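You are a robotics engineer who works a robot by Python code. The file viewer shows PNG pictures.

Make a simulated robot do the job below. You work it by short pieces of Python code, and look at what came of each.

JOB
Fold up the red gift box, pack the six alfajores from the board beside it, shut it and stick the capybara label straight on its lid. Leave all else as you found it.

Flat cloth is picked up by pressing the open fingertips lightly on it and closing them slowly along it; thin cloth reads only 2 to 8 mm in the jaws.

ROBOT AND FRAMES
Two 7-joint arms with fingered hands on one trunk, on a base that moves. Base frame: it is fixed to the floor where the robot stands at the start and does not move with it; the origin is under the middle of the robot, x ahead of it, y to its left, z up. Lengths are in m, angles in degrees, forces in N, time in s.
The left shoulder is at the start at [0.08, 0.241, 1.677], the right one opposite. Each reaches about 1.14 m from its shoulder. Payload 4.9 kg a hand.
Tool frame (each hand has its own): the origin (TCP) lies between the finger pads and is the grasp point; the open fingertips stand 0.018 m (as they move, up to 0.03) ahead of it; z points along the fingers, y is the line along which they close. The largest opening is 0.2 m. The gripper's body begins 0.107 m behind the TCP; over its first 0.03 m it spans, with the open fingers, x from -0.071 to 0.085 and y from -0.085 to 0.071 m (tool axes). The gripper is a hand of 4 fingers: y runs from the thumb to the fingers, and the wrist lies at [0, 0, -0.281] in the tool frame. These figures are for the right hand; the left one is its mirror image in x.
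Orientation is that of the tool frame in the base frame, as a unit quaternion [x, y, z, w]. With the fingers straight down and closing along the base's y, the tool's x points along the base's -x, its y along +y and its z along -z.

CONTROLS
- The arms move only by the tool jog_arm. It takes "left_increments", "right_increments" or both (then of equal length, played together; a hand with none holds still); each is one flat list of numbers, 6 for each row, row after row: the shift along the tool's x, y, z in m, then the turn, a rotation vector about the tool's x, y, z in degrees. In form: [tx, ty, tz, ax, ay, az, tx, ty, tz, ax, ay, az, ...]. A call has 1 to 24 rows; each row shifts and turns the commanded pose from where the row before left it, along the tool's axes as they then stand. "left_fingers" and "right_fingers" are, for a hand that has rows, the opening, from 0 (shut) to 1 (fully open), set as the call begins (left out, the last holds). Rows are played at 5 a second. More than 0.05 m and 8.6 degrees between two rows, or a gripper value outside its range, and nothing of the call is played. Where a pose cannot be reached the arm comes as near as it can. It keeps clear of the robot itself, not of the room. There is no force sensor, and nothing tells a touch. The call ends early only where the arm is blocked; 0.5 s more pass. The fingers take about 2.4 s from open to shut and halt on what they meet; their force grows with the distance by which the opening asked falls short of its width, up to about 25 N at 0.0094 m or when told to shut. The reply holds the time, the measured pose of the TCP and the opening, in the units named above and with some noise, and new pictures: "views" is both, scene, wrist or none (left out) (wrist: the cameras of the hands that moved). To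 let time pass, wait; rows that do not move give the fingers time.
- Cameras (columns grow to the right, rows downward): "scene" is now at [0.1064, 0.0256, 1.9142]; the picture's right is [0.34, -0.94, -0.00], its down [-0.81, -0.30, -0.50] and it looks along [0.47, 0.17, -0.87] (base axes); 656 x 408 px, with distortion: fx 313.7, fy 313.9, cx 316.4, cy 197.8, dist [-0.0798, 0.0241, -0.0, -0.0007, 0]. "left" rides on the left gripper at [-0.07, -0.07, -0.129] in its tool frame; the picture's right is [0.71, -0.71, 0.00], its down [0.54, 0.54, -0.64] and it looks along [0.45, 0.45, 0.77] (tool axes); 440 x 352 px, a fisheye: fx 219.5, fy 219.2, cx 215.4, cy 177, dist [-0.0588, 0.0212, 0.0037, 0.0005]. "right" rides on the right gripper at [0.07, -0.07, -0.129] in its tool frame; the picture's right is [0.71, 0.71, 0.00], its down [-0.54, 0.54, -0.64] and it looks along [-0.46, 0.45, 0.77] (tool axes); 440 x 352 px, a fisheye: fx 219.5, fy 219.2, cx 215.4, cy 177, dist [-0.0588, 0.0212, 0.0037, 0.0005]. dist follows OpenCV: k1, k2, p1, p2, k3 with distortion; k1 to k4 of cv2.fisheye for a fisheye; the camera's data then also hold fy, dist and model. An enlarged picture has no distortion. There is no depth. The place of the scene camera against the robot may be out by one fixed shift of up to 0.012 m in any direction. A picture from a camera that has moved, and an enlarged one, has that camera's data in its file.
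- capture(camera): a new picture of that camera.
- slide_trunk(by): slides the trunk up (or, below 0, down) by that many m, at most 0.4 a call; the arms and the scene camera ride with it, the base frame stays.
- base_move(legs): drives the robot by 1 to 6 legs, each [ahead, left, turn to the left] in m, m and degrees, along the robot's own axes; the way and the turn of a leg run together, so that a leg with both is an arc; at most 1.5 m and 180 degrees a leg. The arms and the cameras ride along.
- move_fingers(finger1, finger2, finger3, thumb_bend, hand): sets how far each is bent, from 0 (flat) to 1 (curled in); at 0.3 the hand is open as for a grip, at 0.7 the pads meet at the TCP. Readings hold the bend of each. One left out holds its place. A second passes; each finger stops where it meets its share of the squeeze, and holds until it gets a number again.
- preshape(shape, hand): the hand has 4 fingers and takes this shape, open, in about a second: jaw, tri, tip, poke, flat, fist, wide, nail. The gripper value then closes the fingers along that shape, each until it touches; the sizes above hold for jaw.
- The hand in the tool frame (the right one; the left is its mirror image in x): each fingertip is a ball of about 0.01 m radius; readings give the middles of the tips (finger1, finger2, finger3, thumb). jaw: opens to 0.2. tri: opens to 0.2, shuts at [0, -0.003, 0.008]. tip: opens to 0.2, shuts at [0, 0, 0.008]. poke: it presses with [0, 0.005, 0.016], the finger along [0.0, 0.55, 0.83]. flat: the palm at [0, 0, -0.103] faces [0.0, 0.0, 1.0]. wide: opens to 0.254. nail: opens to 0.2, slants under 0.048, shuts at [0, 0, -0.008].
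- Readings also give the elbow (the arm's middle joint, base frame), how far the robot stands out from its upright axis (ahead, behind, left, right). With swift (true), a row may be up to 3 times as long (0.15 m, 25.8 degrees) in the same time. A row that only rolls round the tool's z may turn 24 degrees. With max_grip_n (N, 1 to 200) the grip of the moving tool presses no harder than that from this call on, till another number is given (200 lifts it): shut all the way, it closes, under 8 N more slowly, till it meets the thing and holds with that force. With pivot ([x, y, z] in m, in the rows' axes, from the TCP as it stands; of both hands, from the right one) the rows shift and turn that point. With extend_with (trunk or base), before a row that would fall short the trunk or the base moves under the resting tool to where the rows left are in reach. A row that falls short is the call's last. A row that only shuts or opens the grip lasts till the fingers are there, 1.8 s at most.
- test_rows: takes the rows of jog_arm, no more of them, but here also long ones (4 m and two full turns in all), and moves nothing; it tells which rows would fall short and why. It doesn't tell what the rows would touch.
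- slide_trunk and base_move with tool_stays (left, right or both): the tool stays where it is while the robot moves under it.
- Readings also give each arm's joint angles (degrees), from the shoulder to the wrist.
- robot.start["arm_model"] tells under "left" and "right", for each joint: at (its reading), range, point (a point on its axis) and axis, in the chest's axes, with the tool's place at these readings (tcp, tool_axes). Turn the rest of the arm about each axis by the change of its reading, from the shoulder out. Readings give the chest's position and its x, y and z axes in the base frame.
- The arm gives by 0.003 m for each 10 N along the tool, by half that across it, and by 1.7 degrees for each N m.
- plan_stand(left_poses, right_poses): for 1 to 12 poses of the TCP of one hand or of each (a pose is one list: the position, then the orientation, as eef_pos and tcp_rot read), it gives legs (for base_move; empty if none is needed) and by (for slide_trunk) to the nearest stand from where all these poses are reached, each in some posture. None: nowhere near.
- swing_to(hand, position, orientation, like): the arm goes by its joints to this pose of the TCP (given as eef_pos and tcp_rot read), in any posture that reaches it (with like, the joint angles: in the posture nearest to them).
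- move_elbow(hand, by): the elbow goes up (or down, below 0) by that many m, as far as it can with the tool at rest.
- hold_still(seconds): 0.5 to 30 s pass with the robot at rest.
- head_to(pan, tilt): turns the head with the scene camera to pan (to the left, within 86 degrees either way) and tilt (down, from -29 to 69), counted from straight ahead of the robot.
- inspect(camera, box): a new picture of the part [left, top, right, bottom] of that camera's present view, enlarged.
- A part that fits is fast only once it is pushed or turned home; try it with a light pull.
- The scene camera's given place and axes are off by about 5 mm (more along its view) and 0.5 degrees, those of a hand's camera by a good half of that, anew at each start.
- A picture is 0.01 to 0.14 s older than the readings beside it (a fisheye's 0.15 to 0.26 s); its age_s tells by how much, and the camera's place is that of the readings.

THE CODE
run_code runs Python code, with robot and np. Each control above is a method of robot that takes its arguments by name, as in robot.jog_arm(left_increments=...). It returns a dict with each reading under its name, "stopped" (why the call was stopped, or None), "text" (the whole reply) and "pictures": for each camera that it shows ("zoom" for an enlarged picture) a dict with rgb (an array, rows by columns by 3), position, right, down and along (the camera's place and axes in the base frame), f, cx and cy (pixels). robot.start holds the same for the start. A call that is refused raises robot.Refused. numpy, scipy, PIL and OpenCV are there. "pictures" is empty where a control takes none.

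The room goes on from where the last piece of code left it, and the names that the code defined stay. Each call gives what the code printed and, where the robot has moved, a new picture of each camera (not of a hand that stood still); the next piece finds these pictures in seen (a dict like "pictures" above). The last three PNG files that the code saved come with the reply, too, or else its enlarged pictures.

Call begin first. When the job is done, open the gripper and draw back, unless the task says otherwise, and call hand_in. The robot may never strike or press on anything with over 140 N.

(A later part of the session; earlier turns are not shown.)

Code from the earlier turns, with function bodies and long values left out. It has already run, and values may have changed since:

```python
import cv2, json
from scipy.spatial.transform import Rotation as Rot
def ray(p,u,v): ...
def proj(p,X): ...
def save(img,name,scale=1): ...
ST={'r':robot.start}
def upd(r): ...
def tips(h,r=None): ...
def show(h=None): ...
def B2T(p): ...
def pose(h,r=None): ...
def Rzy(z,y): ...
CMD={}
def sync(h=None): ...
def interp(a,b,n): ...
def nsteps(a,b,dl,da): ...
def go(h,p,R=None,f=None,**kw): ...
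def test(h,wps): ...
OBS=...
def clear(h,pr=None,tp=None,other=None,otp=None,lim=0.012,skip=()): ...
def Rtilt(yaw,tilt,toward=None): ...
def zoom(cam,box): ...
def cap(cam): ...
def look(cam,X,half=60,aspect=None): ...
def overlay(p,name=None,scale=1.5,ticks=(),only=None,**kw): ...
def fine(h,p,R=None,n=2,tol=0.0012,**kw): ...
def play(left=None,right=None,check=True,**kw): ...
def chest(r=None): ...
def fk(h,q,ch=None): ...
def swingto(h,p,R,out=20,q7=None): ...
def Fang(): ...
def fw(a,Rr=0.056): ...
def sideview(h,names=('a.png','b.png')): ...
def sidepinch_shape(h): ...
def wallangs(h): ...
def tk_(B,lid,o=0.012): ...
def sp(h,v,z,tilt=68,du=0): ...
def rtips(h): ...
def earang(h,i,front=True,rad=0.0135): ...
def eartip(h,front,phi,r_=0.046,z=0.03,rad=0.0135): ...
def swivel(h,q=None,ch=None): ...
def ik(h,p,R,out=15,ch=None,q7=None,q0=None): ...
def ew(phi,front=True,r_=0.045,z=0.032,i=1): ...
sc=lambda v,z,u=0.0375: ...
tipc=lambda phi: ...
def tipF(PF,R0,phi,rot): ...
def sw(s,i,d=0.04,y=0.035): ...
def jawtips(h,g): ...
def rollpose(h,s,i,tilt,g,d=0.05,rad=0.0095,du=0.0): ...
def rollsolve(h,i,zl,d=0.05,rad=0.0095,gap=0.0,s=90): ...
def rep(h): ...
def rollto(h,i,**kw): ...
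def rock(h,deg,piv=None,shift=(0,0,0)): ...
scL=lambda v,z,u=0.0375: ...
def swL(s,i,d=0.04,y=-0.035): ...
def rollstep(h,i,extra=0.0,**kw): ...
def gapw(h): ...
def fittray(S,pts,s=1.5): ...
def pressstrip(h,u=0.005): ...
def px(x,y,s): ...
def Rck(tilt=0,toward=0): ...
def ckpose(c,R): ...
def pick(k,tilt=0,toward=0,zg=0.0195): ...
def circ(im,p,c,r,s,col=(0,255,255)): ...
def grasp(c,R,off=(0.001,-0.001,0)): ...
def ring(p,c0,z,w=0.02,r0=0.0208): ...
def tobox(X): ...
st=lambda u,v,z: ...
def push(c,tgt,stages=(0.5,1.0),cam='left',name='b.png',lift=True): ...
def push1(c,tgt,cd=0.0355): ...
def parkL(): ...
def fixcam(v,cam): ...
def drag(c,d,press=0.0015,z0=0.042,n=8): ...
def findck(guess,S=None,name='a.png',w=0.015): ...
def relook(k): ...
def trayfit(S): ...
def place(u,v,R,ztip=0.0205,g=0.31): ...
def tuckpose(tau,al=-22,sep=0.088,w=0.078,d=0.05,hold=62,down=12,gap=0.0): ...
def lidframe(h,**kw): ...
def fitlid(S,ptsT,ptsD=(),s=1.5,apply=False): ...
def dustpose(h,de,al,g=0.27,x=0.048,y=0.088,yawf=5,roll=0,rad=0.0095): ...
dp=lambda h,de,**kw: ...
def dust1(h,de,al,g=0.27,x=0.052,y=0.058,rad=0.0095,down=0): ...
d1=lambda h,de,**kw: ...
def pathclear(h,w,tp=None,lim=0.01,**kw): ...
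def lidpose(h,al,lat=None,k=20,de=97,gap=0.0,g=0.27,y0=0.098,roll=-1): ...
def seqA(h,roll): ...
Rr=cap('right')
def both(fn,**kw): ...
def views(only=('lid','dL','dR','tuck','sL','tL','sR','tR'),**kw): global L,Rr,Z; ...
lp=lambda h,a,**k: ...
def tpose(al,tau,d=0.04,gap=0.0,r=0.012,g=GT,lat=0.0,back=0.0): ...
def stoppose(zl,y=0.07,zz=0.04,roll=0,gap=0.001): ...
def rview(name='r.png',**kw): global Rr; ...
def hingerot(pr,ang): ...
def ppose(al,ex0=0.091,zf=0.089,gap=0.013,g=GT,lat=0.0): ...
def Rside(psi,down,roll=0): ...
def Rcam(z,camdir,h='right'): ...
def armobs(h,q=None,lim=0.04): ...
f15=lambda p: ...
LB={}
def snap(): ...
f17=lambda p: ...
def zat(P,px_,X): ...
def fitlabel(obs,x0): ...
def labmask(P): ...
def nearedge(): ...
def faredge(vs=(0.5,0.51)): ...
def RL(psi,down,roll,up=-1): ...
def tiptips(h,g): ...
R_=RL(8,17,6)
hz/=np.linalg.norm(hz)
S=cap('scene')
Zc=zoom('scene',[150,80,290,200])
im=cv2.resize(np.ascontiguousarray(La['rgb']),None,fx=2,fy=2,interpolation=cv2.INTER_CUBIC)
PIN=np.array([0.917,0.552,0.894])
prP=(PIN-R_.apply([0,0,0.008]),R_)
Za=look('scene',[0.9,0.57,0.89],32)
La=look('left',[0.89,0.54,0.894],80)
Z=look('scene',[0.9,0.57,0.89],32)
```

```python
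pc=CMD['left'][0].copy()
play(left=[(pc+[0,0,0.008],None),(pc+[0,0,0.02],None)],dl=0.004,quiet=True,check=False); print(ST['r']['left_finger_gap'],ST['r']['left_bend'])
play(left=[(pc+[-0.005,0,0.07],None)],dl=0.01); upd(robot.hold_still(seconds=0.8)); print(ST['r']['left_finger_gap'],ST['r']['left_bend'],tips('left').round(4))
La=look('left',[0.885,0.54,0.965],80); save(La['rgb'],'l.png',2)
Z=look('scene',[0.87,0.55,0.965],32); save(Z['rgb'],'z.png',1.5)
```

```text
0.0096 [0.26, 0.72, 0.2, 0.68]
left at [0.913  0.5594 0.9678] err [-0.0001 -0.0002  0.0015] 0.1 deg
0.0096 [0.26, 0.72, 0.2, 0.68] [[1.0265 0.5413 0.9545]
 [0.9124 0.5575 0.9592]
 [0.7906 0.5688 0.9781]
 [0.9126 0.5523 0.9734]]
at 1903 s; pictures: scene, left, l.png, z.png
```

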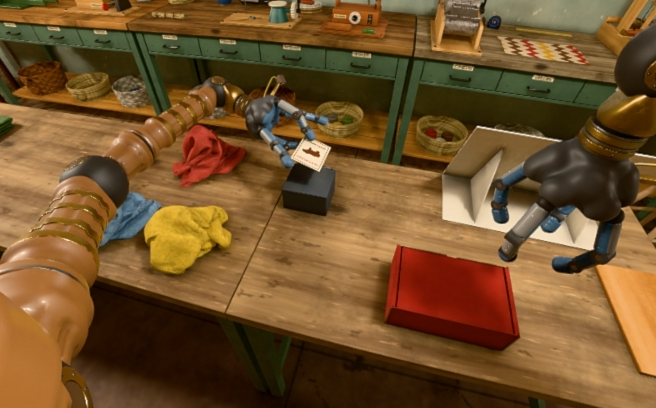

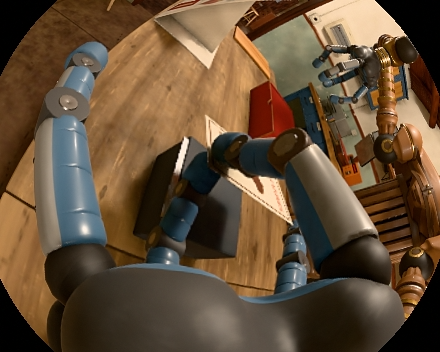

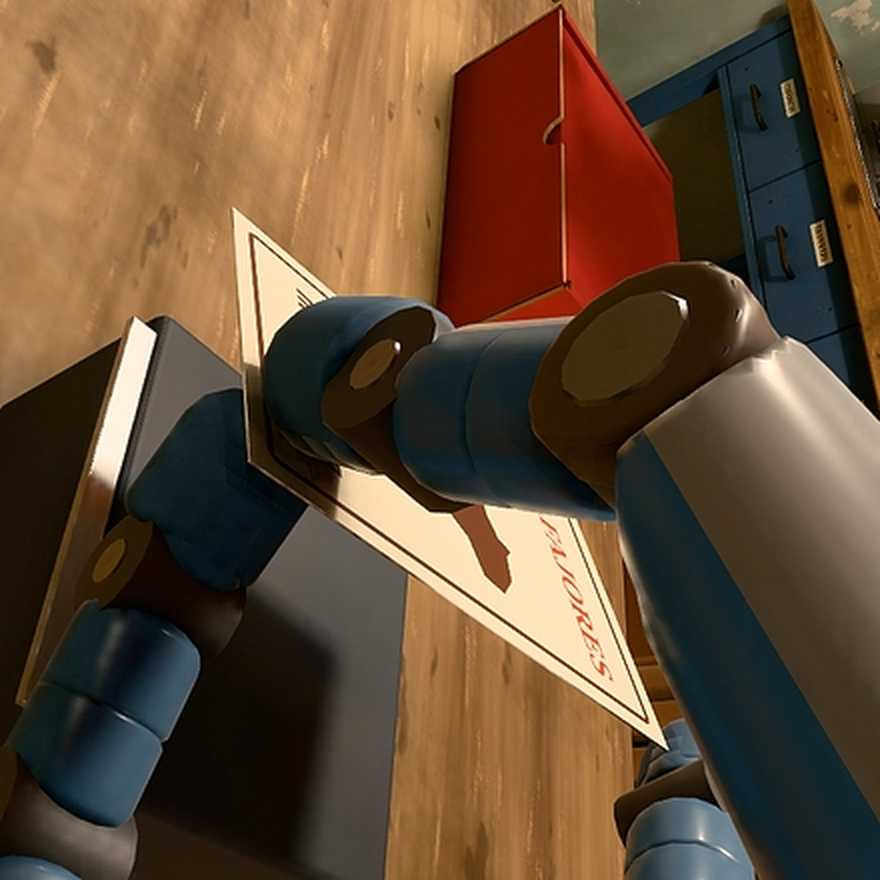

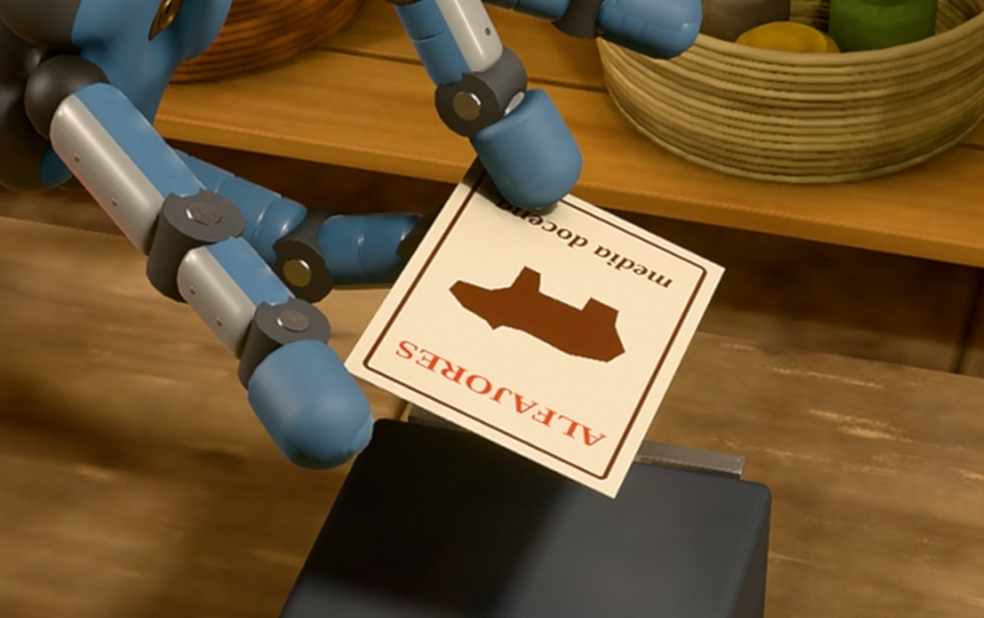

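```python
xl=fitlabel([(La,'farR',233,207,2),(La,'farL',248,459,2),(La,'nearL',669,752,2),(Z,'nearL',344,367,1.5),(Z,'nearR',615,498,1.5),(Z,'farR',725,267,1.5)],[0.865,0.535,0.965,0.3,0.1,0])
def labpose(x): return x[:3],Rot.from_rotvec(x[3:])
def grabpose(c,RLb,back=0.0,lat=0.0,depth=0.008,roll=0):
    M=RLb.as_matrix(); ax,ay,az=M[:,0],M[:,1],M[:,2]
    R=Rzy(ax,-az-ay)*Rot.from_rotvec([0,0,np.radians(roll)])
    return (c+ax*(-0.057+depth-back-0.008)+ay*lat,R)
c,RLb=labpose(xl)
for roll in (0,90,180,-90):
    pr=grabpose(c,RLb,roll=roll); print(roll,'cam',pr[1].apply([0.07,-0.07,0]).round(3),clear('right',pr,jawtips('right',0.15)),clear('right',pr,jawtips('right',0.0)),ik('right',pr[0],pr[1],40))
for b,l in ((0.06,-0.012),(0.03,-0.012),(0.015,-0.008)): print(b,l,clear('right',grabpose(c,RLb,b,l),jawtips('right',0.15)))
```

```text
c [0.8689 0.5353 0.9647] ypr [-1.3  4.8 17.9] res [1.1 0.2 1.  0.7 0.6 0.6]
{'nearR': [0.8103, 0.5005, 0.9578], 'nearL': [0.814, 0.5727, 0.9811], 'farR': [0.9239, 0.4979, 0.9482], 'farL': [0.9275, 0.5701, 0.9716]}
0 cam [ 0.007 -0.031  0.094] {'hand:f3-f3': 0.007} {'hand:f3-f3': -0.0} (array([  -3.6858,   39.568 ,  -71.2942,  103.8381,  -44.649 ,  -91.2939, -139.5178]), np.float64(2.719479911021037e-16), np.float64(2.079625072467098e-14))
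90 cam [-0.005 -0.094 -0.03 ] {'hand:f2-f3': 0.007} {'hand:f2-f3': -0.0} (array([ -3.6803,  39.5665, -71.2979, 103.8417, -44.6491, -91.2934, -49.5181]), np.float64(1.5041813536101059e-13), np.float64(3.615108068206357e-11))
180 cam [-0.007  0.031 -0.094] {'hand:f1-f3': 0.007} {'hand:f1-f3': -0.0} (array([ -3.6806,  39.5653, -71.2994, 103.839 , -44.6506, -91.2923,  40.4849]), np.float64(5.117875266520904e-15), np.float64(2.507103570242166e-12))
-90 cam [0.005 0.094 0.03 ] {'hand:th-f3': 0.007} {'hand:th-f3': -0.0} (array([ -3.6861,  39.5668, -71.2957, 103.8353, -44.6505, -91.2928, 130.4852]), np.float64(1.9058148071615314e-13), np.float64(1.7243630115282202e-11))
0.06 -0.012 {'hand:f3-f3': 0.019}
0.03 -0.012 {'hand:f3-f3': 0.006}
0.015 -0.008 {'hand:f3-f3': 0.004}
at 1903 s; pictures: none, as the robot has not moved
```

```python
G=lambda b,l=-0.006: grabpose(c,RLb,b,l,roll=90)
wr=[(np.array([0.66,0.2,1.05]),Rtilt(135,30,toward=20)),(np.array([0.70,0.42,1.02]),G(0)[1]),G(0.06,-0.014)]
print(pathclear('right',wr+[G(0.02,-0.014),G(0)],jawtips('right',0.15))); test('right',wr+[G(0.02,-0.014),G(0)])
print(clear('right',G(0),jawtips('right',0.0)))
```

```text
{'hand:f2-f3': 0.006}
right hand would fall short: row 2, 3 (row 2: joint 4 at its end (1 is at the shoulder); short by 0.201 m and 52.0 degrees; another posture of the arm reaches the last pose; with extend_with the robot looks for a place from which the rows are in reach)
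right fingertips at the last pose, as now bent (base frame): [[0.879, 0.392, 0.922], [0.891, 0.462, 0.944], [0.893, 0.439, 1.015], [0.881, 0.369, 0.992]]
{'hand:f2-f3': 0.002}
at 1903 s; pictures: scene
```

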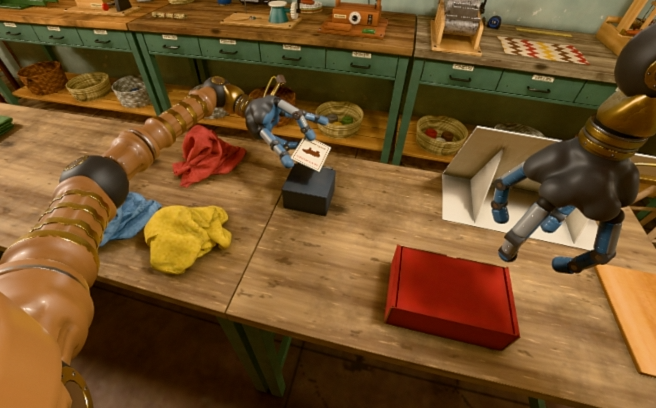

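```python
def mixR(A,B,t): return A*Rot.from_rotvec((A.inv()*B).as_rotvec()*t)
R0=CMD['right'][1]; R1=G(0)[1]; tail=[G(0.06,-0.014),G(0.02,-0.014),G(0)]
for nm,wr in (('a',[(np.array([0.70,0.35,1.03]),R0),(np.array([0.72,0.45,1.0]),mixR(R0,R1,0.4))]),
              ('b',[(np.array([0.72,0.33,1.03]),Rtilt(135,45,toward=70)),(np.array([0.73,0.45,1.0]),Rot.from_euler('z',40,degrees=True)*R1)]),
              ('c',[(np.array([0.72,0.33,1.03]),Rtilt(100,50,toward=90)),(np.array([0.73,0.45,1.0]),Rot.from_euler('z',55,degrees=True)*G(0)[1]*Rot.from_rotvec([0,0,-0.8])),(np.array([0.74,0.5,0.98]),Rot.from_euler('z',25,degrees=True)*R1)])):
    print(nm,pathclear('right',wr+tail,jawtips('right',0.15))); test('right',wr+tail)
```

```text
a {'hand:f2-f3': 0.006}
every row is in reach
right fingertips at the last pose, as now bent (base frame): [[0.879, 0.392, 0.922], [0.891, 0.462, 0.944], [0.893, 0.438, 1.015], [0.881, 0.369, 0.992]]
b {'hand:f2-f3': 0.006}
every row is in reach
right fingertips at the last pose, as now bent (base frame): [[0.879, 0.392, 0.922], [0.891, 0.462, 0.944], [0.893, 0.439, 1.015], [0.881, 0.369, 0.992]]
c {'hand:f2-f3': 0.006}
every row is in reach
right fingertips at the last pose, as now bent (base frame): [[0.879, 0.392, 0.922], [0.891, 0.462, 0.944], [0.893, 0.439, 1.015], [0.881, 0.369, 0.992]]
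at 1903 s; pictures: scene
```

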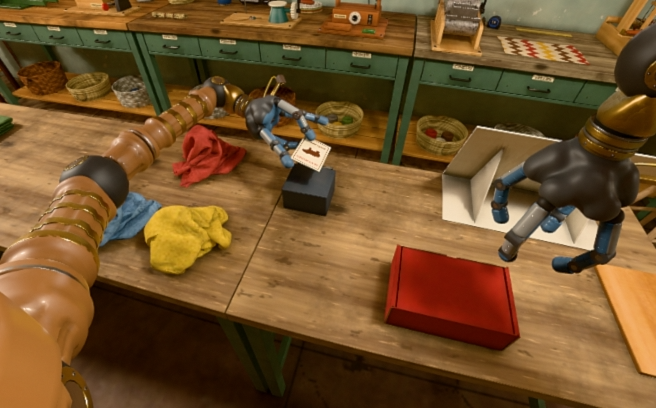

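```python
wr=[(np.array([0.72,0.33,1.03]),Rtilt(135,45,toward=70)),(np.array([0.73,0.45,1.0]),Rot.from_euler('z',40,degrees=True)*R1),(np.array([0.74,0.5,0.985]),Rot.from_euler('z',20,degrees=True)*R1),G(0.06,-0.014)]
for i,w_ in enumerate(wr):
    play(right=[w_],rf=0.15 if i==0 else None,quiet=True); ao=armobs('right',lim=0.1); print(i,ST['r']['right_joint angles'],fk('right',ST['r']['right_joint angles'])[2][3].round(3),ao)
    if ao and min(ao.values())<0.04: break
upd(robot.hold_still(seconds=0.5)); print(ST['r']['left_finger_gap'],pose('left')[0])
Rr=cap('right'); save(Rr['rgb'],'r.png',2)
```

```text
0 [53.4, 88.1, -84.6, 128.4, 87.1, -50.5, -58.7] [ 0.5   -0.24   1.192] {}
1 [42.3, 59.5, -106.0, 136.1, -19.5, -58.1, -44.2] [ 0.507 -0.131  0.963] {'table': 0.078, 'board': 0.091, 'box': 0.045}
STOPPED: stopped in row 3 (right hand): the arm was blocked; the commanded pose is now the measured one
right at [0.7374 0.4763 0.994 ] err [-0.0026 -0.0237  0.009 ] 11.0 deg

Traceback (most recent call last):
  File "code292", line 3, in <module>
    play(right=[w_],rf=0.15 if i==0 else None,quiet=True); ao=armobs('right',lim=0.1); print(i,ST['r']['right_joint angles'],fk('right',ST['r']['right_joint angles'])[2][3].round(3),ao)
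    ~~~~^^^^^^^^^^^^^^^^^^^^^^^^^^^^^^^^^^^^^^^^^^^^^^^^^
  File "code60", line 19, in play
    return _play(left=left,right=right,**kw)
  File "code56", line 28, in play
    raise RuntimeError('move fell short')
RuntimeError: move fell short
at 1910 s; pictures: scene, right
```

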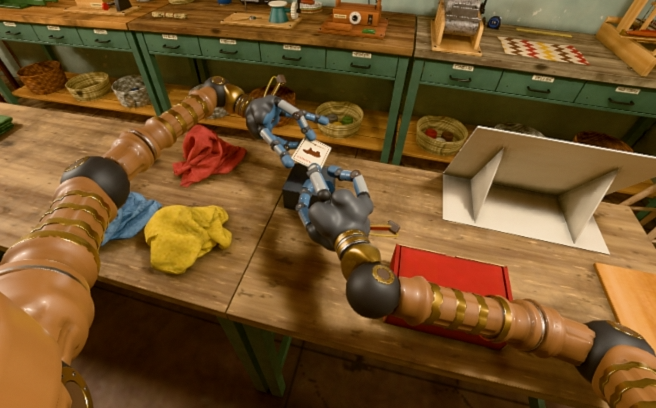

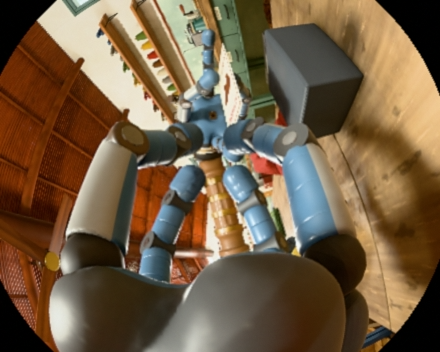

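```python
show(); q=ST['r']['right_joint angles']; print(fk('right',q)[2].round(3)); print(B2T(np.array(ST['r']['right_elbow']))); print(armobs('right',lim=0.1),swivel('right')); print(chest()[0])
print(ST['r']['text'][:150])
upd(robot.head_to(pan=-25,tilt=55)); S=cap('scene'); overlay(S,'s.png',scale=2,only=['lid','base']);
```

```text
left p [0.9126 0.5596 0.9673] z [-0.134 -0.948 -0.29 ] y [-0.062  0.3   -0.952] gap 0.0075 bend [0.26, 0.72, 0.2, 0.69] q [45.1, 71.7, -77.3, 55.9, 140.9, -89.0, 95.8]
right p [0.7374 0.4763 0.994 ] z [ 0.866  0.493 -0.086] y [-0.473  0.751 -0.46 ] gap 0.0301 bend [0.64, 0.64, 0.64, 0.64] q [33.1, 53.7, -102.6, 133.3, -24.3, -71.7, -46.2]
[[ 0.2    0.095  1.311]
 [ 0.2    0.095  1.201]
 [ 0.291  0.036  1.121]
 [ 0.519 -0.066  0.929]
 [ 0.531  0.071  0.943]
 [ 0.489  0.337  1.02 ]
 [ 0.55   0.372  1.014]]
[ 0.5197 -0.0667  0.9267]
{'table': 0.044, 'board': 0.1, 'box': 0.008} 60.6811398595372
[0.1264 0.3362 1.2004]
time: 1909.6
left_eef_pos: [0.9809, 0.4289, 0.9673]
left_tcp_rot: [0.07, 0.8, -0.585, -0.113]
left_finger_gap: 0.0075
left_shape: tip
left_bend: [0.26
at 1911 s; pictures: scene, s.png
```

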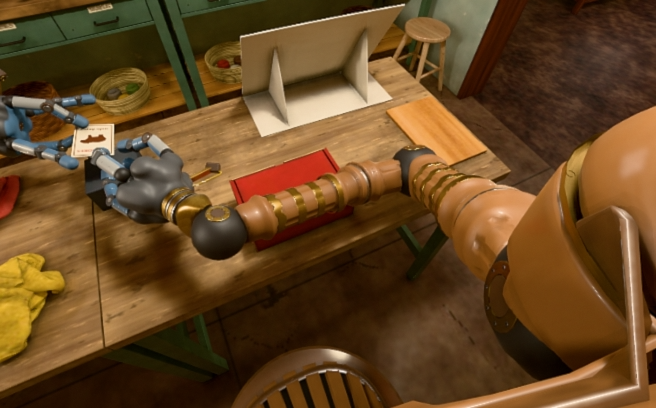

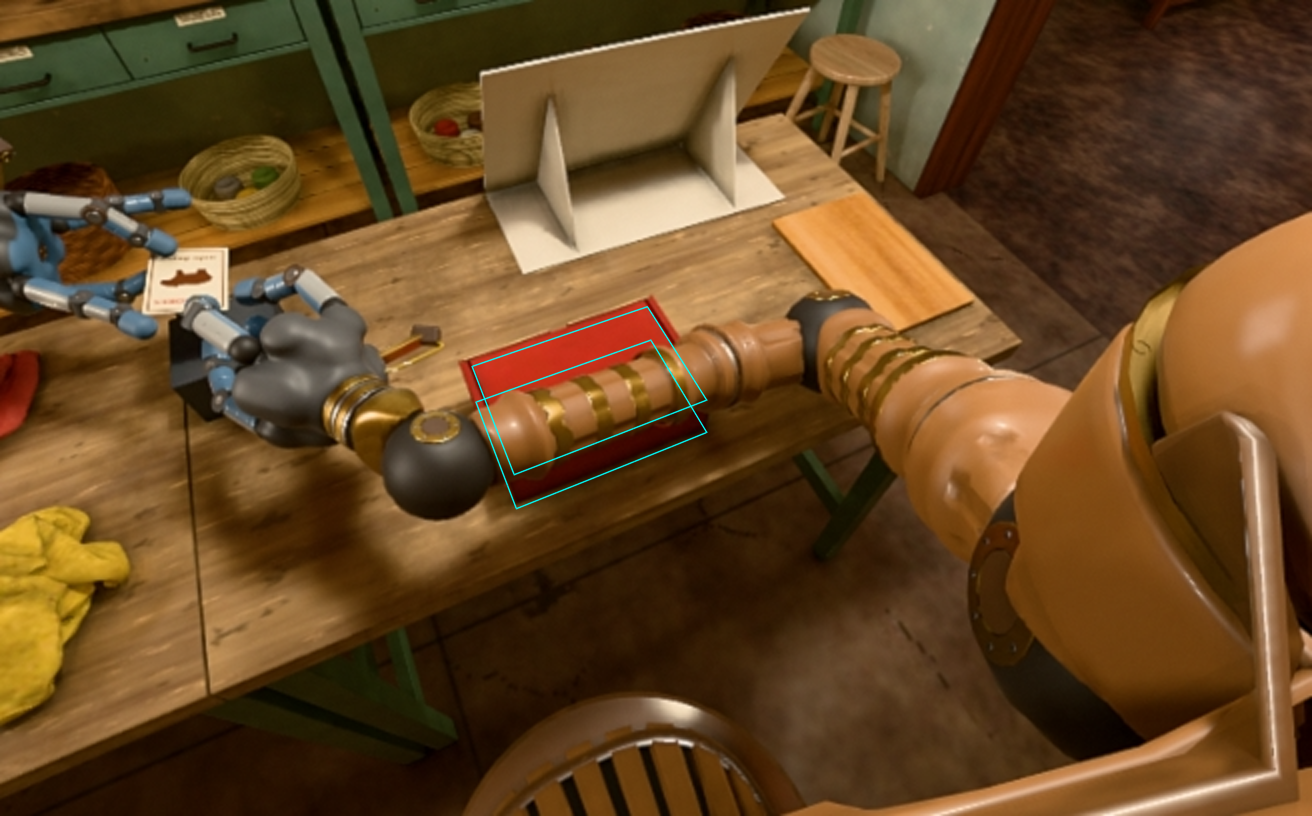

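```python
r=robot.move_elbow(hand='right',by=0.2); upd(r); print(r['stopped'],r['text'][:200]); upd(robot.hold_still(seconds=0.5)); sync('right'); show('right'); print(B2T(np.array(ST['r']['right_elbow'])),armobs('right',lim=0.15))
S=cap('scene'); Zb=look('scene',[0.61,0.17,0.87],65); save(Zb['rgb'],'z.png',1.8); overlay(Zb,'s.png',scale=1.5,only=['lid','base','tR','tL']);
```

```text
None time: 1913.0
left_eef_pos: [0.9824, 0.4283, 0.9664]
left_tcp_rot: [0.07, 0.8, -0.586, -0.111]
left_finger_gap: 0.0075
left_shape: tip
left_bend: [0.26, 0.72, 0.2, 0.69]
left_fingertips: [[-0.1155, 0.0
right p [0.7376 0.4766 0.9939] z [ 0.867  0.492 -0.086] y [-0.472  0.753 -0.459] gap 0.0301 bend [0.64, 0.64, 0.64, 0.64] q [23.0, 81.7, -114.5, 133.3, -19.6, -83.8, -16.5]
[ 0.6223 -0.0448  1.1229] {'table': 0.145, 'box': 0.082}
at 1914 s; pictures: scene, z.png, s.png
```

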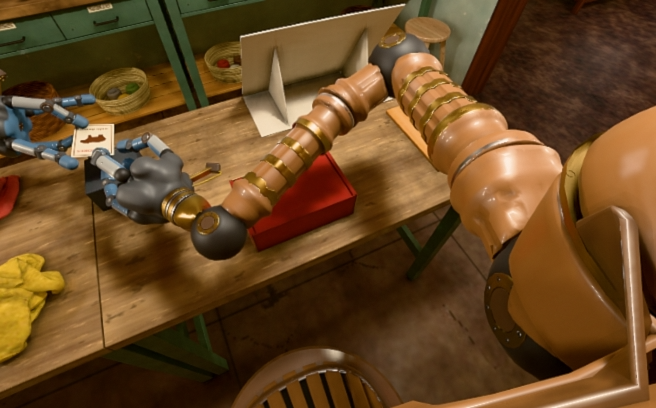

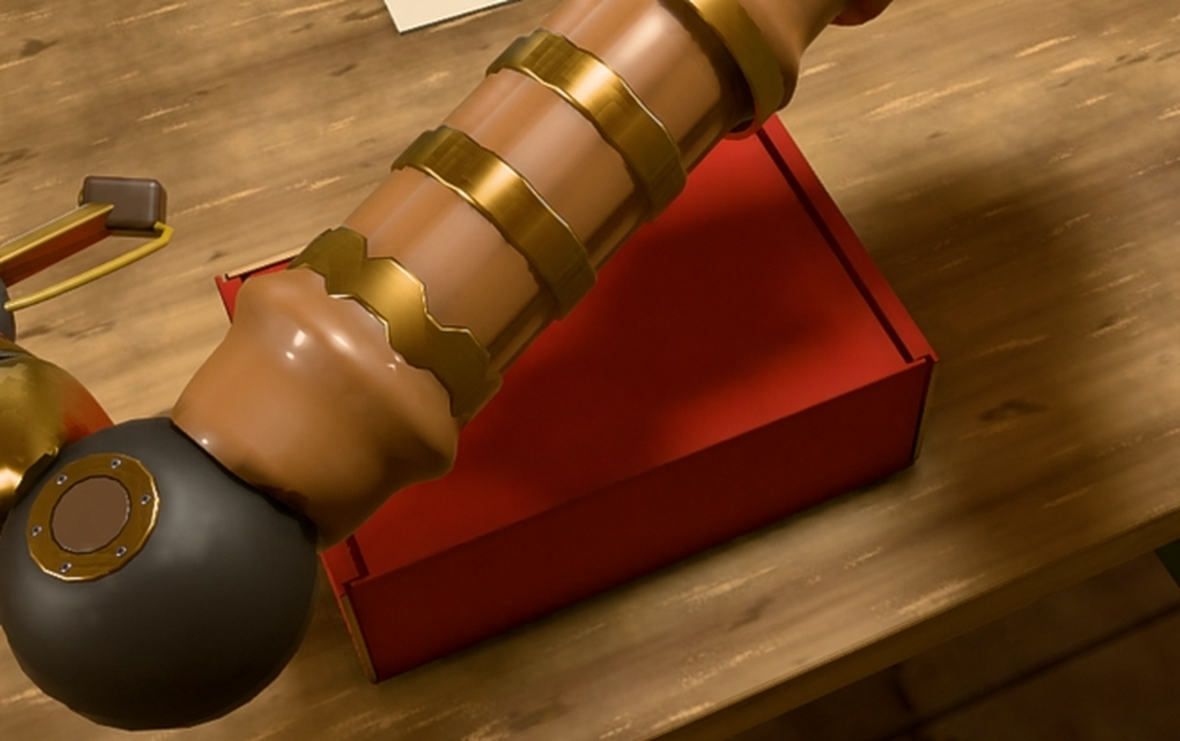

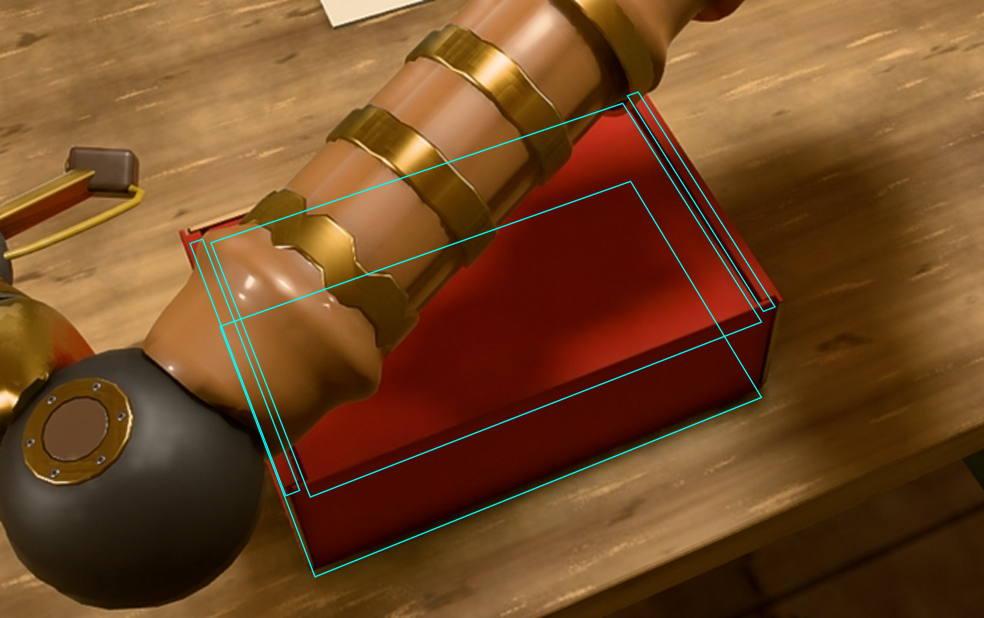

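```python
def safe(h,p,R=None,dl=0.02,da=5,lim=0.055,**kw):
    tg=(np.array(p,float),R if R is not None else CMD[h][1])
    for pr in interp(CMD[h],tg,nsteps(CMD[h],tg,dl,da)):
        play(**{h:[pr]},quiet=True,**kw); ao=armobs(h,lim=lim)
        if ao:
            print('low',ao); c0=CMD[h]; upd(robot.move_elbow(hand=h,by=0.08)); ao=armobs(h,lim=lim-0.015)
            if ao: raise RuntimeError('arm near %s'%ao)
    print(h,'err',(pose(h)[0]-CMD[h][0]).round(4),'q',ST['r'][h+'_joint angles'],'elbow',B2T(np.array(ST['r'][h+'_elbow'])).round(3),armobs(h,lim=0.12))
upd(robot.head_to(pan=15,tilt=45))
test('right',[wr[2],G(0.06,-0.014),G(0.02,-0.014),G(0)])
safe('right',*wr[2]); safe('right',*G(0.06,-0.014)); upd(robot.hold_still(seconds=0.5))
print(ST['r']['left_finger_gap'],pose('left')[0])
Rz=look('right',c,80); save(Rz['rgb'],'r.png',2)
La=look('left',[0.885,0.54,0.965],80); save(La['rgb'],'l.png',2)
```

```text
every row is in reach
right fingertips at the last pose, as now bent (base frame): [[0.881, 0.402, 0.947], [0.887, 0.434, 0.957], [0.888, 0.423, 0.99], [0.881, 0.39, 0.98]]
right err [-0.0028  0.001  -0.0004] q [13.3, 76.1, -111.0, 127.6, -18.1, -98.6, -18.6] elbow [0.628 0.034 1.08 ] {'box': 0.089}
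low {'box': 0.044}
right err [-0.001   0.0002  0.0008] q [-0.4, 65.0, -99.5, 112.4, -22.1, -115.6, -26.1] elbow [0.602 0.137 1.006] {'box': 0.043}
0.006 [0.9144 0.5596 0.966 ]
at 1922 s; pictures: scene, right, r.png, l.png
```

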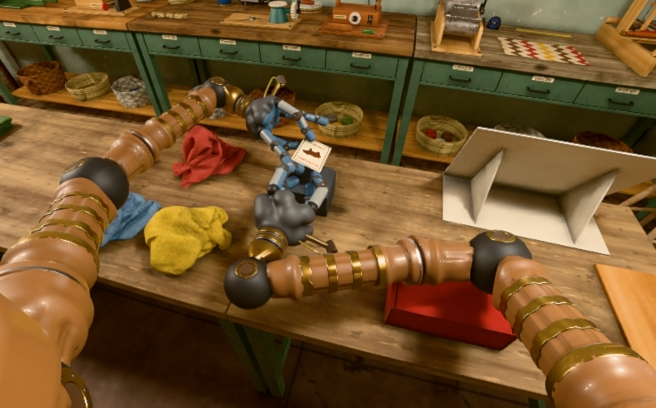

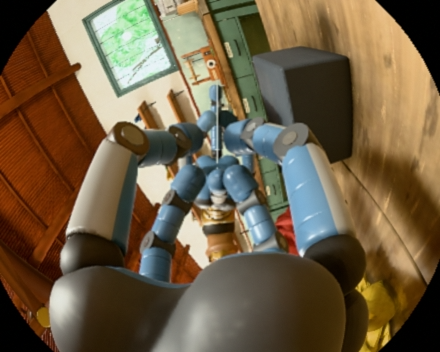

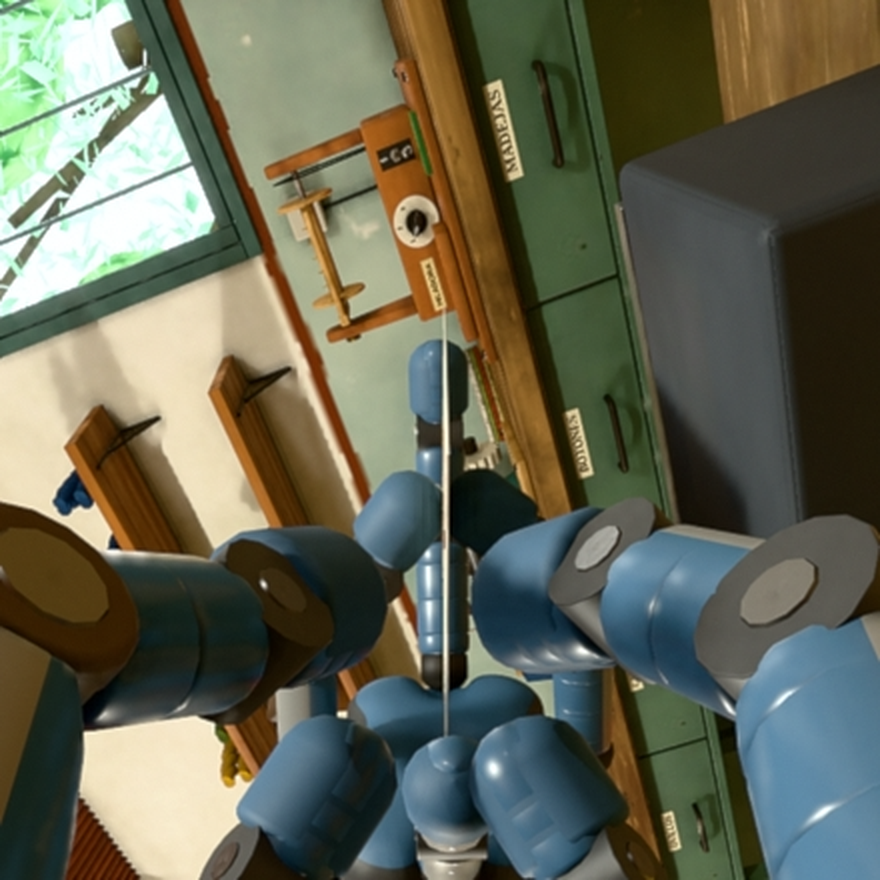

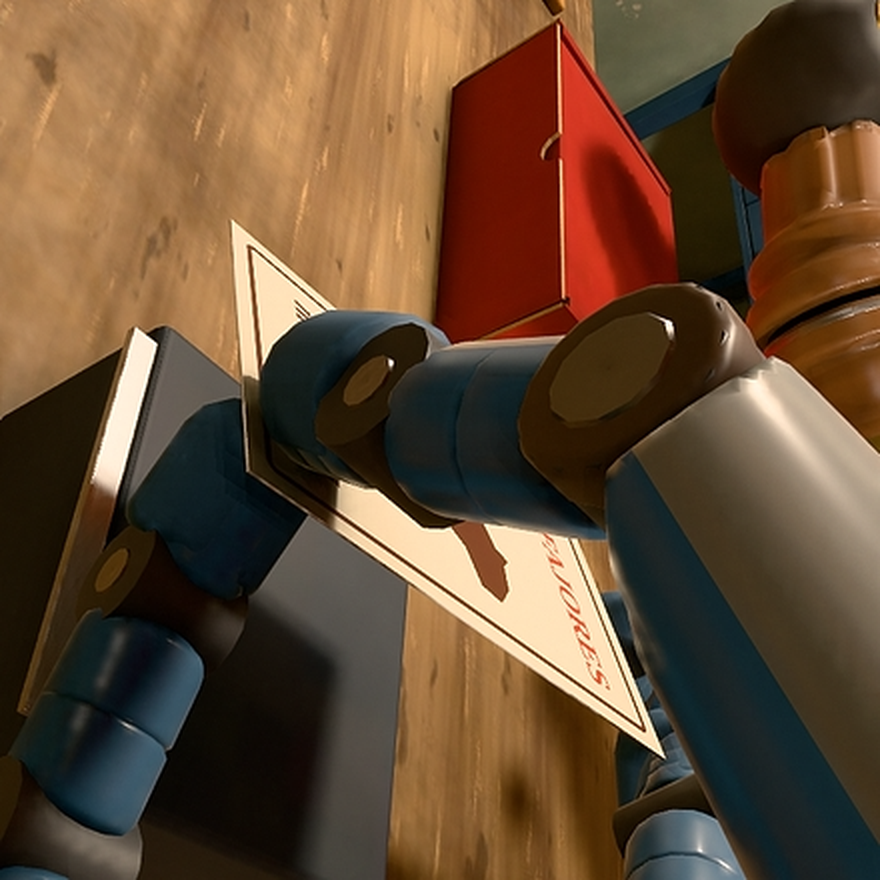

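```python
o,d=ray(Rz,446/2,600/2); pR,RR=pose('right'); ol=RR.inv().apply(o-pR); dl_=RR.inv().apply(d); n_=RR.inv().apply(RLb.as_matrix()[:,2])
t=(0.06-ol[2])/dl_[2]; print('label plane offset along its normal',(ol+dl_*0.17)@n_,ol@n_)
az=RLb.as_matrix()[:,2]; off=-0.0015*az
G2=lambda b,l=-0.006:(G(b,l)[0]+off,G(b,l)[1])
for b,l in ((0.04,-0.014),(0.02,-0.014)):
    safe('right',*G2(b,l),lim=0.035)
upd(robot.hold_still(seconds=0.5)); print(clear('right',pose('right')))
Rz=look('right',c-RLb.apply([0.04,0,0]),70); save(Rz['rgb'],'r.png',2)
Z=look('scene',[0.82,0.54,0.97],40); save(Z['rgb'],'z.png',1.5)
```

```text
label plane offset along its normal -0.0013845425048566327 0.0014870209805354616
low {'box': 0.025}
right err [-0.0012 -0.0005  0.0003] q [-1.8, 75.0, -106.1, 110.6, -10.4, -115.8, -14.3] elbow [0.628 0.144 1.072] {'table': 0.117, 'box': 0.09, 'clothY': 0.115}
right err [0.0001 0.0005 0.0012] q [-0.9, 75.1, -105.7, 108.6, -10.3, -113.0, -14.5] elbow [0.628 0.142 1.076] {'table': 0.116, 'box': 0.089, 'clothY': 0.113}
{'hand:f2-f3': 0.007}
at 1925 s; pictures: scene, right, r.png, z.png
```

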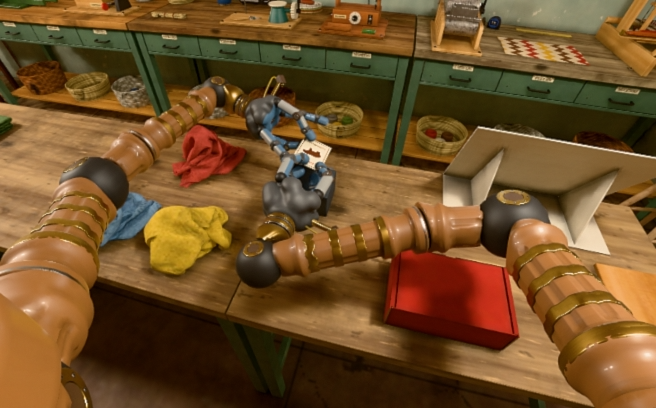

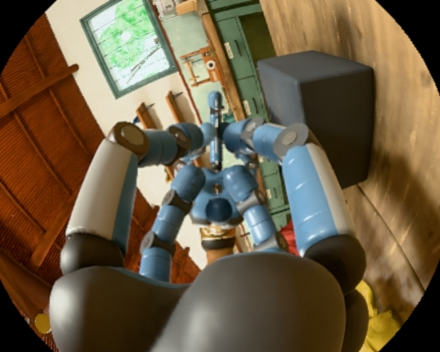

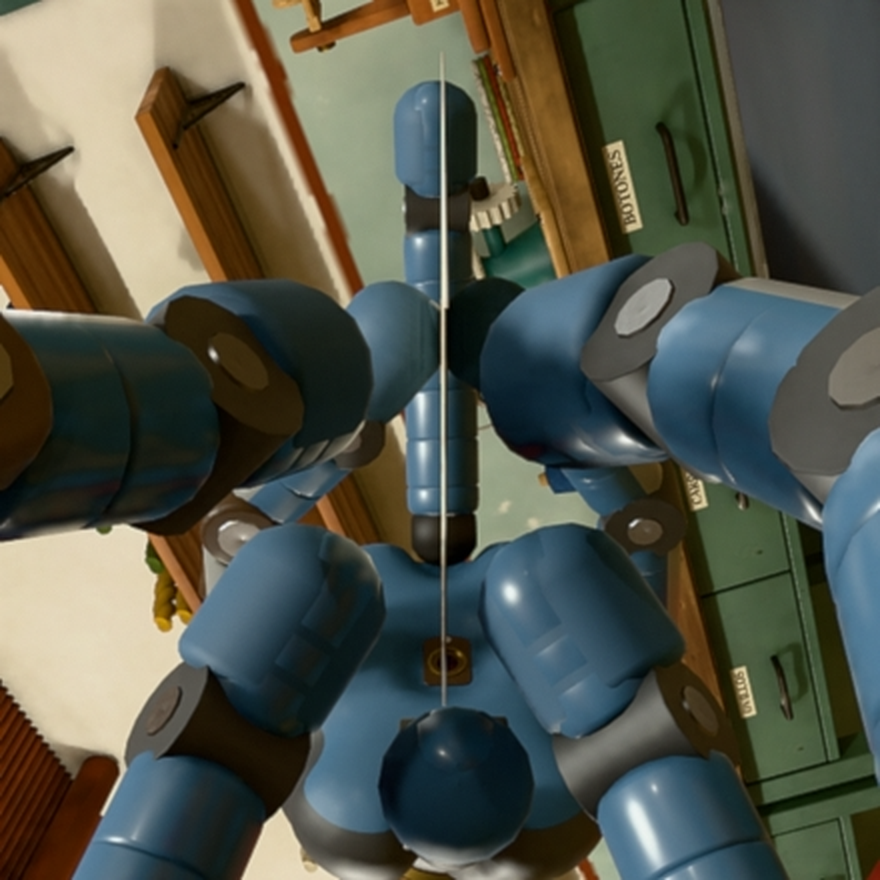

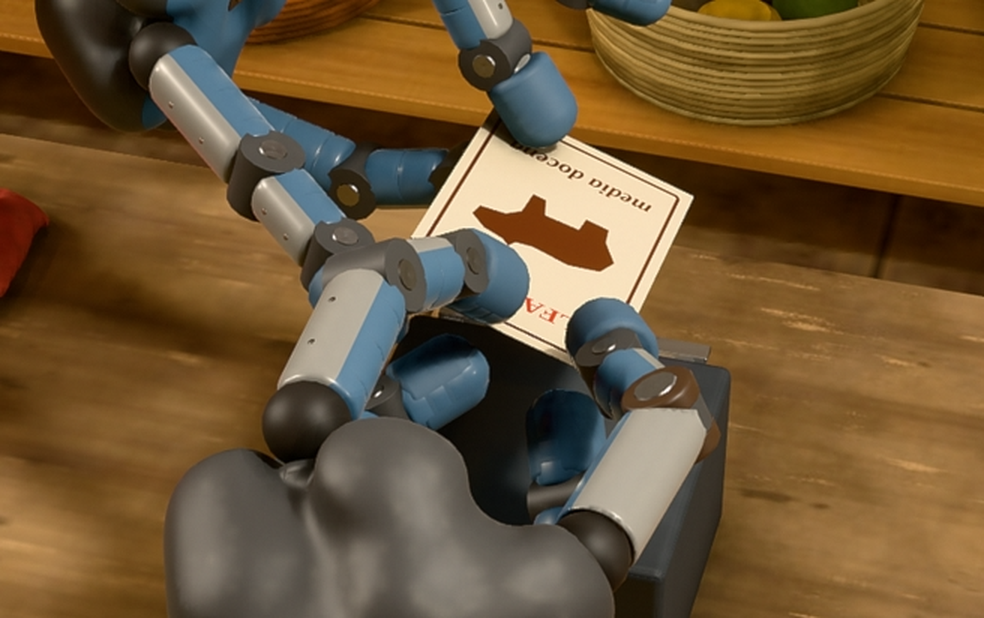

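```python
off=-0.002*az
for b,l in ((0.008,-0.011),(-0.001,-0.006)):
    safe('right',*G2(b,l),lim=0.035,dl=0.008)
upd(robot.hold_still(seconds=0.5)); toL=lambda X:(RLb.inv().apply(X-c)).round(4).tolist(); print(toL(tips('right')))
go('right',CMD['right'][0],f=0.05,grip=12,quiet=True); upd(robot.hold_still(seconds=0.5)); print(toL(tips('right')))
go('right',CMD['right'][0],f=0.0,grip=12,quiet=True); upd(robot.hold_still(seconds=1.0)); print(toL(tips('right')),ST['r']['right_bend'],ST['r']['right_finger_gap'],ST['r']['left_finger_gap'])
Rz=look('right',c-RLb.apply([0.04,0,0]),70); save(Rz['rgb'],'r.png',2)
Z=look('scene',[0.83,0.54,0.97],36); save(Z['rgb'],'z.png',1.5)
```

```text
right err [ 0.0003 -0.0011  0.0005] q [-0.9, 75.1, -105.3, 107.1, -10.2, -111.4, -14.5] elbow [0.632 0.14  1.075] {'table': 0.116, 'box': 0.09, 'clothY': 0.11}
right err [-0.0005 -0.      0.0012] q [-1.1, 75.3, -104.8, 105.8, -9.9, -110.2, -14.7] elbow [0.63  0.141 1.078] {'table': 0.118, 'box': 0.092, 'clothY': 0.109}
[[-0.048, -0.0232, -0.0188], [-0.0487, 0.0125, -0.0189], [-0.0482, 0.0118, 0.016], [-0.0479, -0.0228, 0.0158]]
[[-0.0496, -0.0138, -0.0096], [-0.0501, 0.0029, -0.0098], [-0.05, 0.0028, 0.0083], [-0.0489, -0.0153, 0.0076]]
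[[-0.0518, -0.0163, -0.0077], [-0.0519, -0.0004, -0.0083], [-0.0526, 0.0001, 0.0068], [-0.0524, -0.0163, 0.0077]] [0.7, 0.71, 0.7, 0.68] 0.0113 0.0061
at 1932 s; pictures: scene, right, r.png, z.png
```

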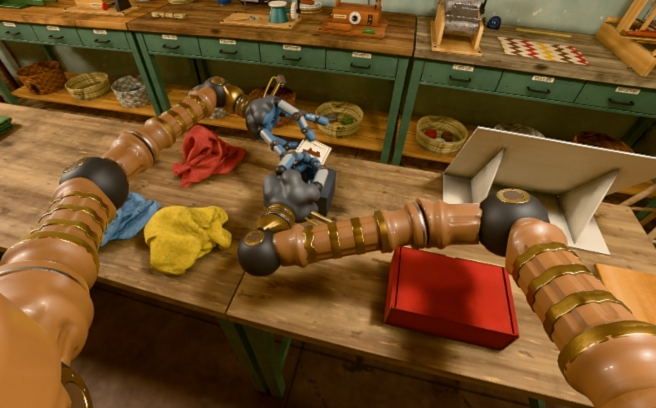

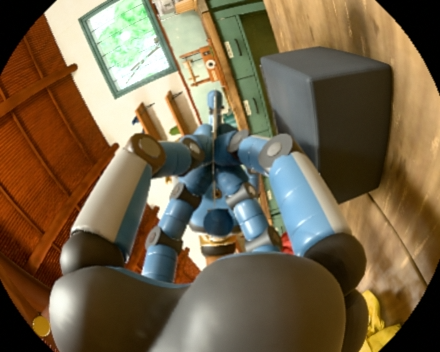

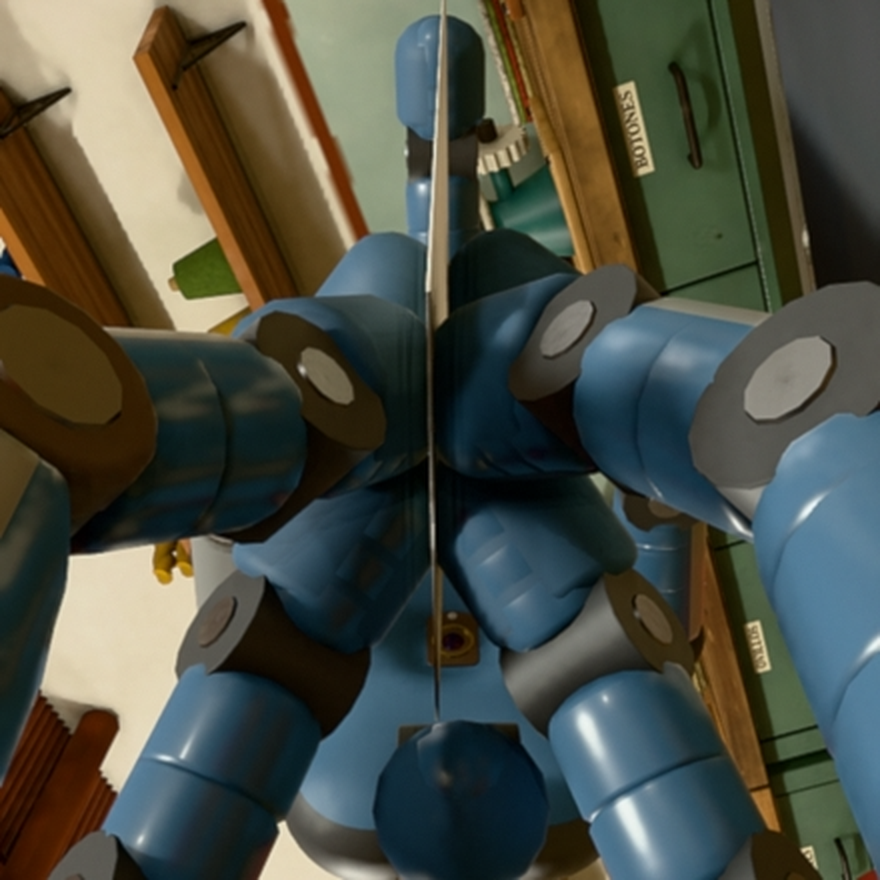

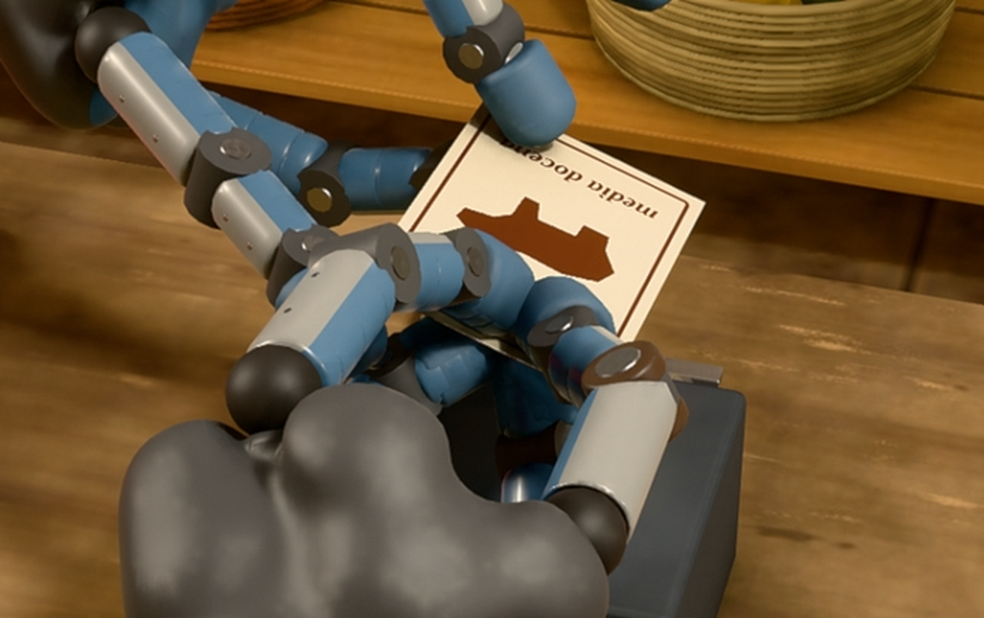

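```python
pR,RR=pose('right'); o,d=ray(Rz,429/2,292/2); ol=RLb.inv().apply(o-c); dl_=RLb.inv().apply(d); print('nearR in label frame',(ol+dl_*(-0.038-ol[1])/dl_[1]).round(4))
print(ST['r']['right_fingertips'],pose('right')[0]-CMD['right'][0],pose('left')[0]-CMD['left'][0],clear('right',pose('right')))
La=look('left',[0.875,0.54,0.965],80); save(La['rgb'],'l.png',2)
```

```text
nearR in label frame [-0.0604 -0.038   0.0014]
[[0.0111, -0.0011, 0.0064], [0.0003, 0.0106, 0.0064], [-0.0107, 0.0003, 0.0057], [0.0002, -0.012, 0.0058]] [-0.0022 -0.002   0.001 ] [ 0.0011 -0.0002 -0.0004] {'hand:f2-f3': 0.003}
at 1932 s; pictures: l.png
```

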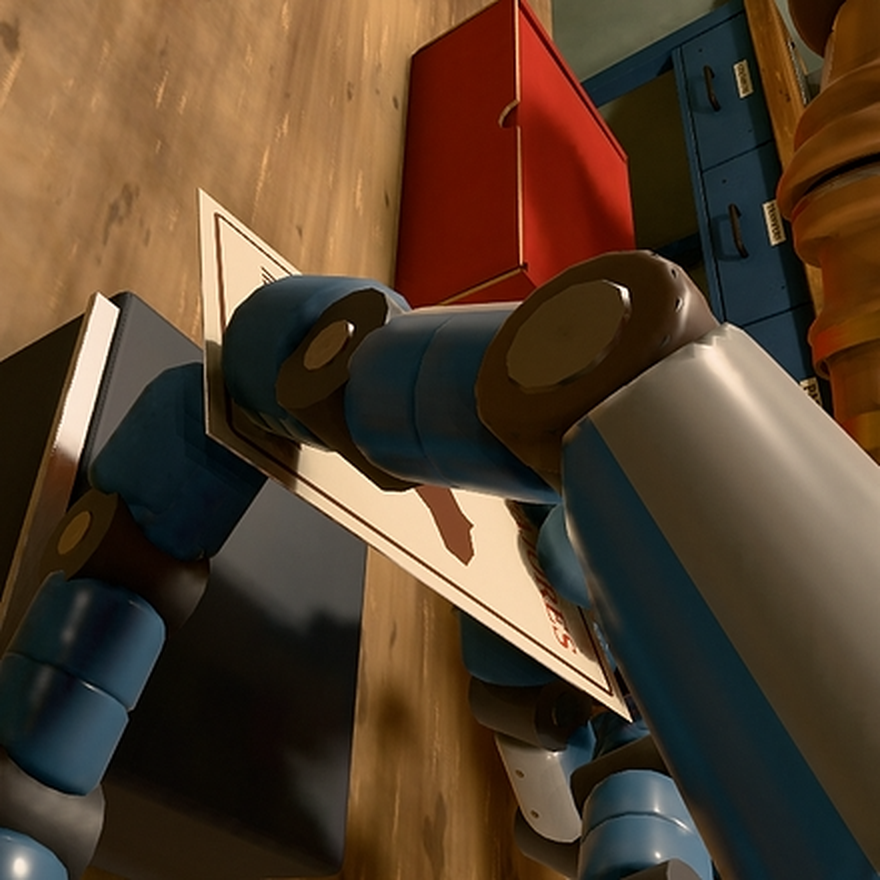

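```python
go('left',CMD['left'][0],f=0.15,quiet=True); upd(robot.hold_still(seconds=0.8)); print(ST['r']['left_bend'],ST['r']['right_bend'],ST['r']['right_finger_gap'],clear('left',pose('left')))
pc=CMD['left'][0].copy(); zl=CMD['left'][1].as_matrix()[:,2]
wl=[(pc-zl*0.045,None),(pc-zl*0.07+[0,0,0.03],None)]; print(pathclear('left',wl)); test('left',wl)
play(left=wl,dl=0.01); upd(robot.hold_still(seconds=0.5))
La=look('left',c,70); save(La['rgb'],'l.png',2)
Z=look('scene',[0.83,0.54,0.97],36); save(Z['rgb'],'z.png',1.5)
```

```text
[0.0, 0.65, 0.0, 0.64] [0.7, 0.71, 0.71, 0.68] 0.0111 {'hand:f3-f2': 0.016}
{'hand:f3-f2': 0.027}
every row is in reach
left fingertips at the last pose, as now bent (base frame): [[1.143, 0.468, 1.007], [0.998, 0.491, 0.992], [0.863, 0.539, 1.035], [0.998, 0.477, 1.037]]
left at [0.9232 0.6256 1.0168] err [ 0.0008 -0.0002 -0.    ] 0.2 deg
at 1938 s; pictures: scene, left, l.png, z.png
```

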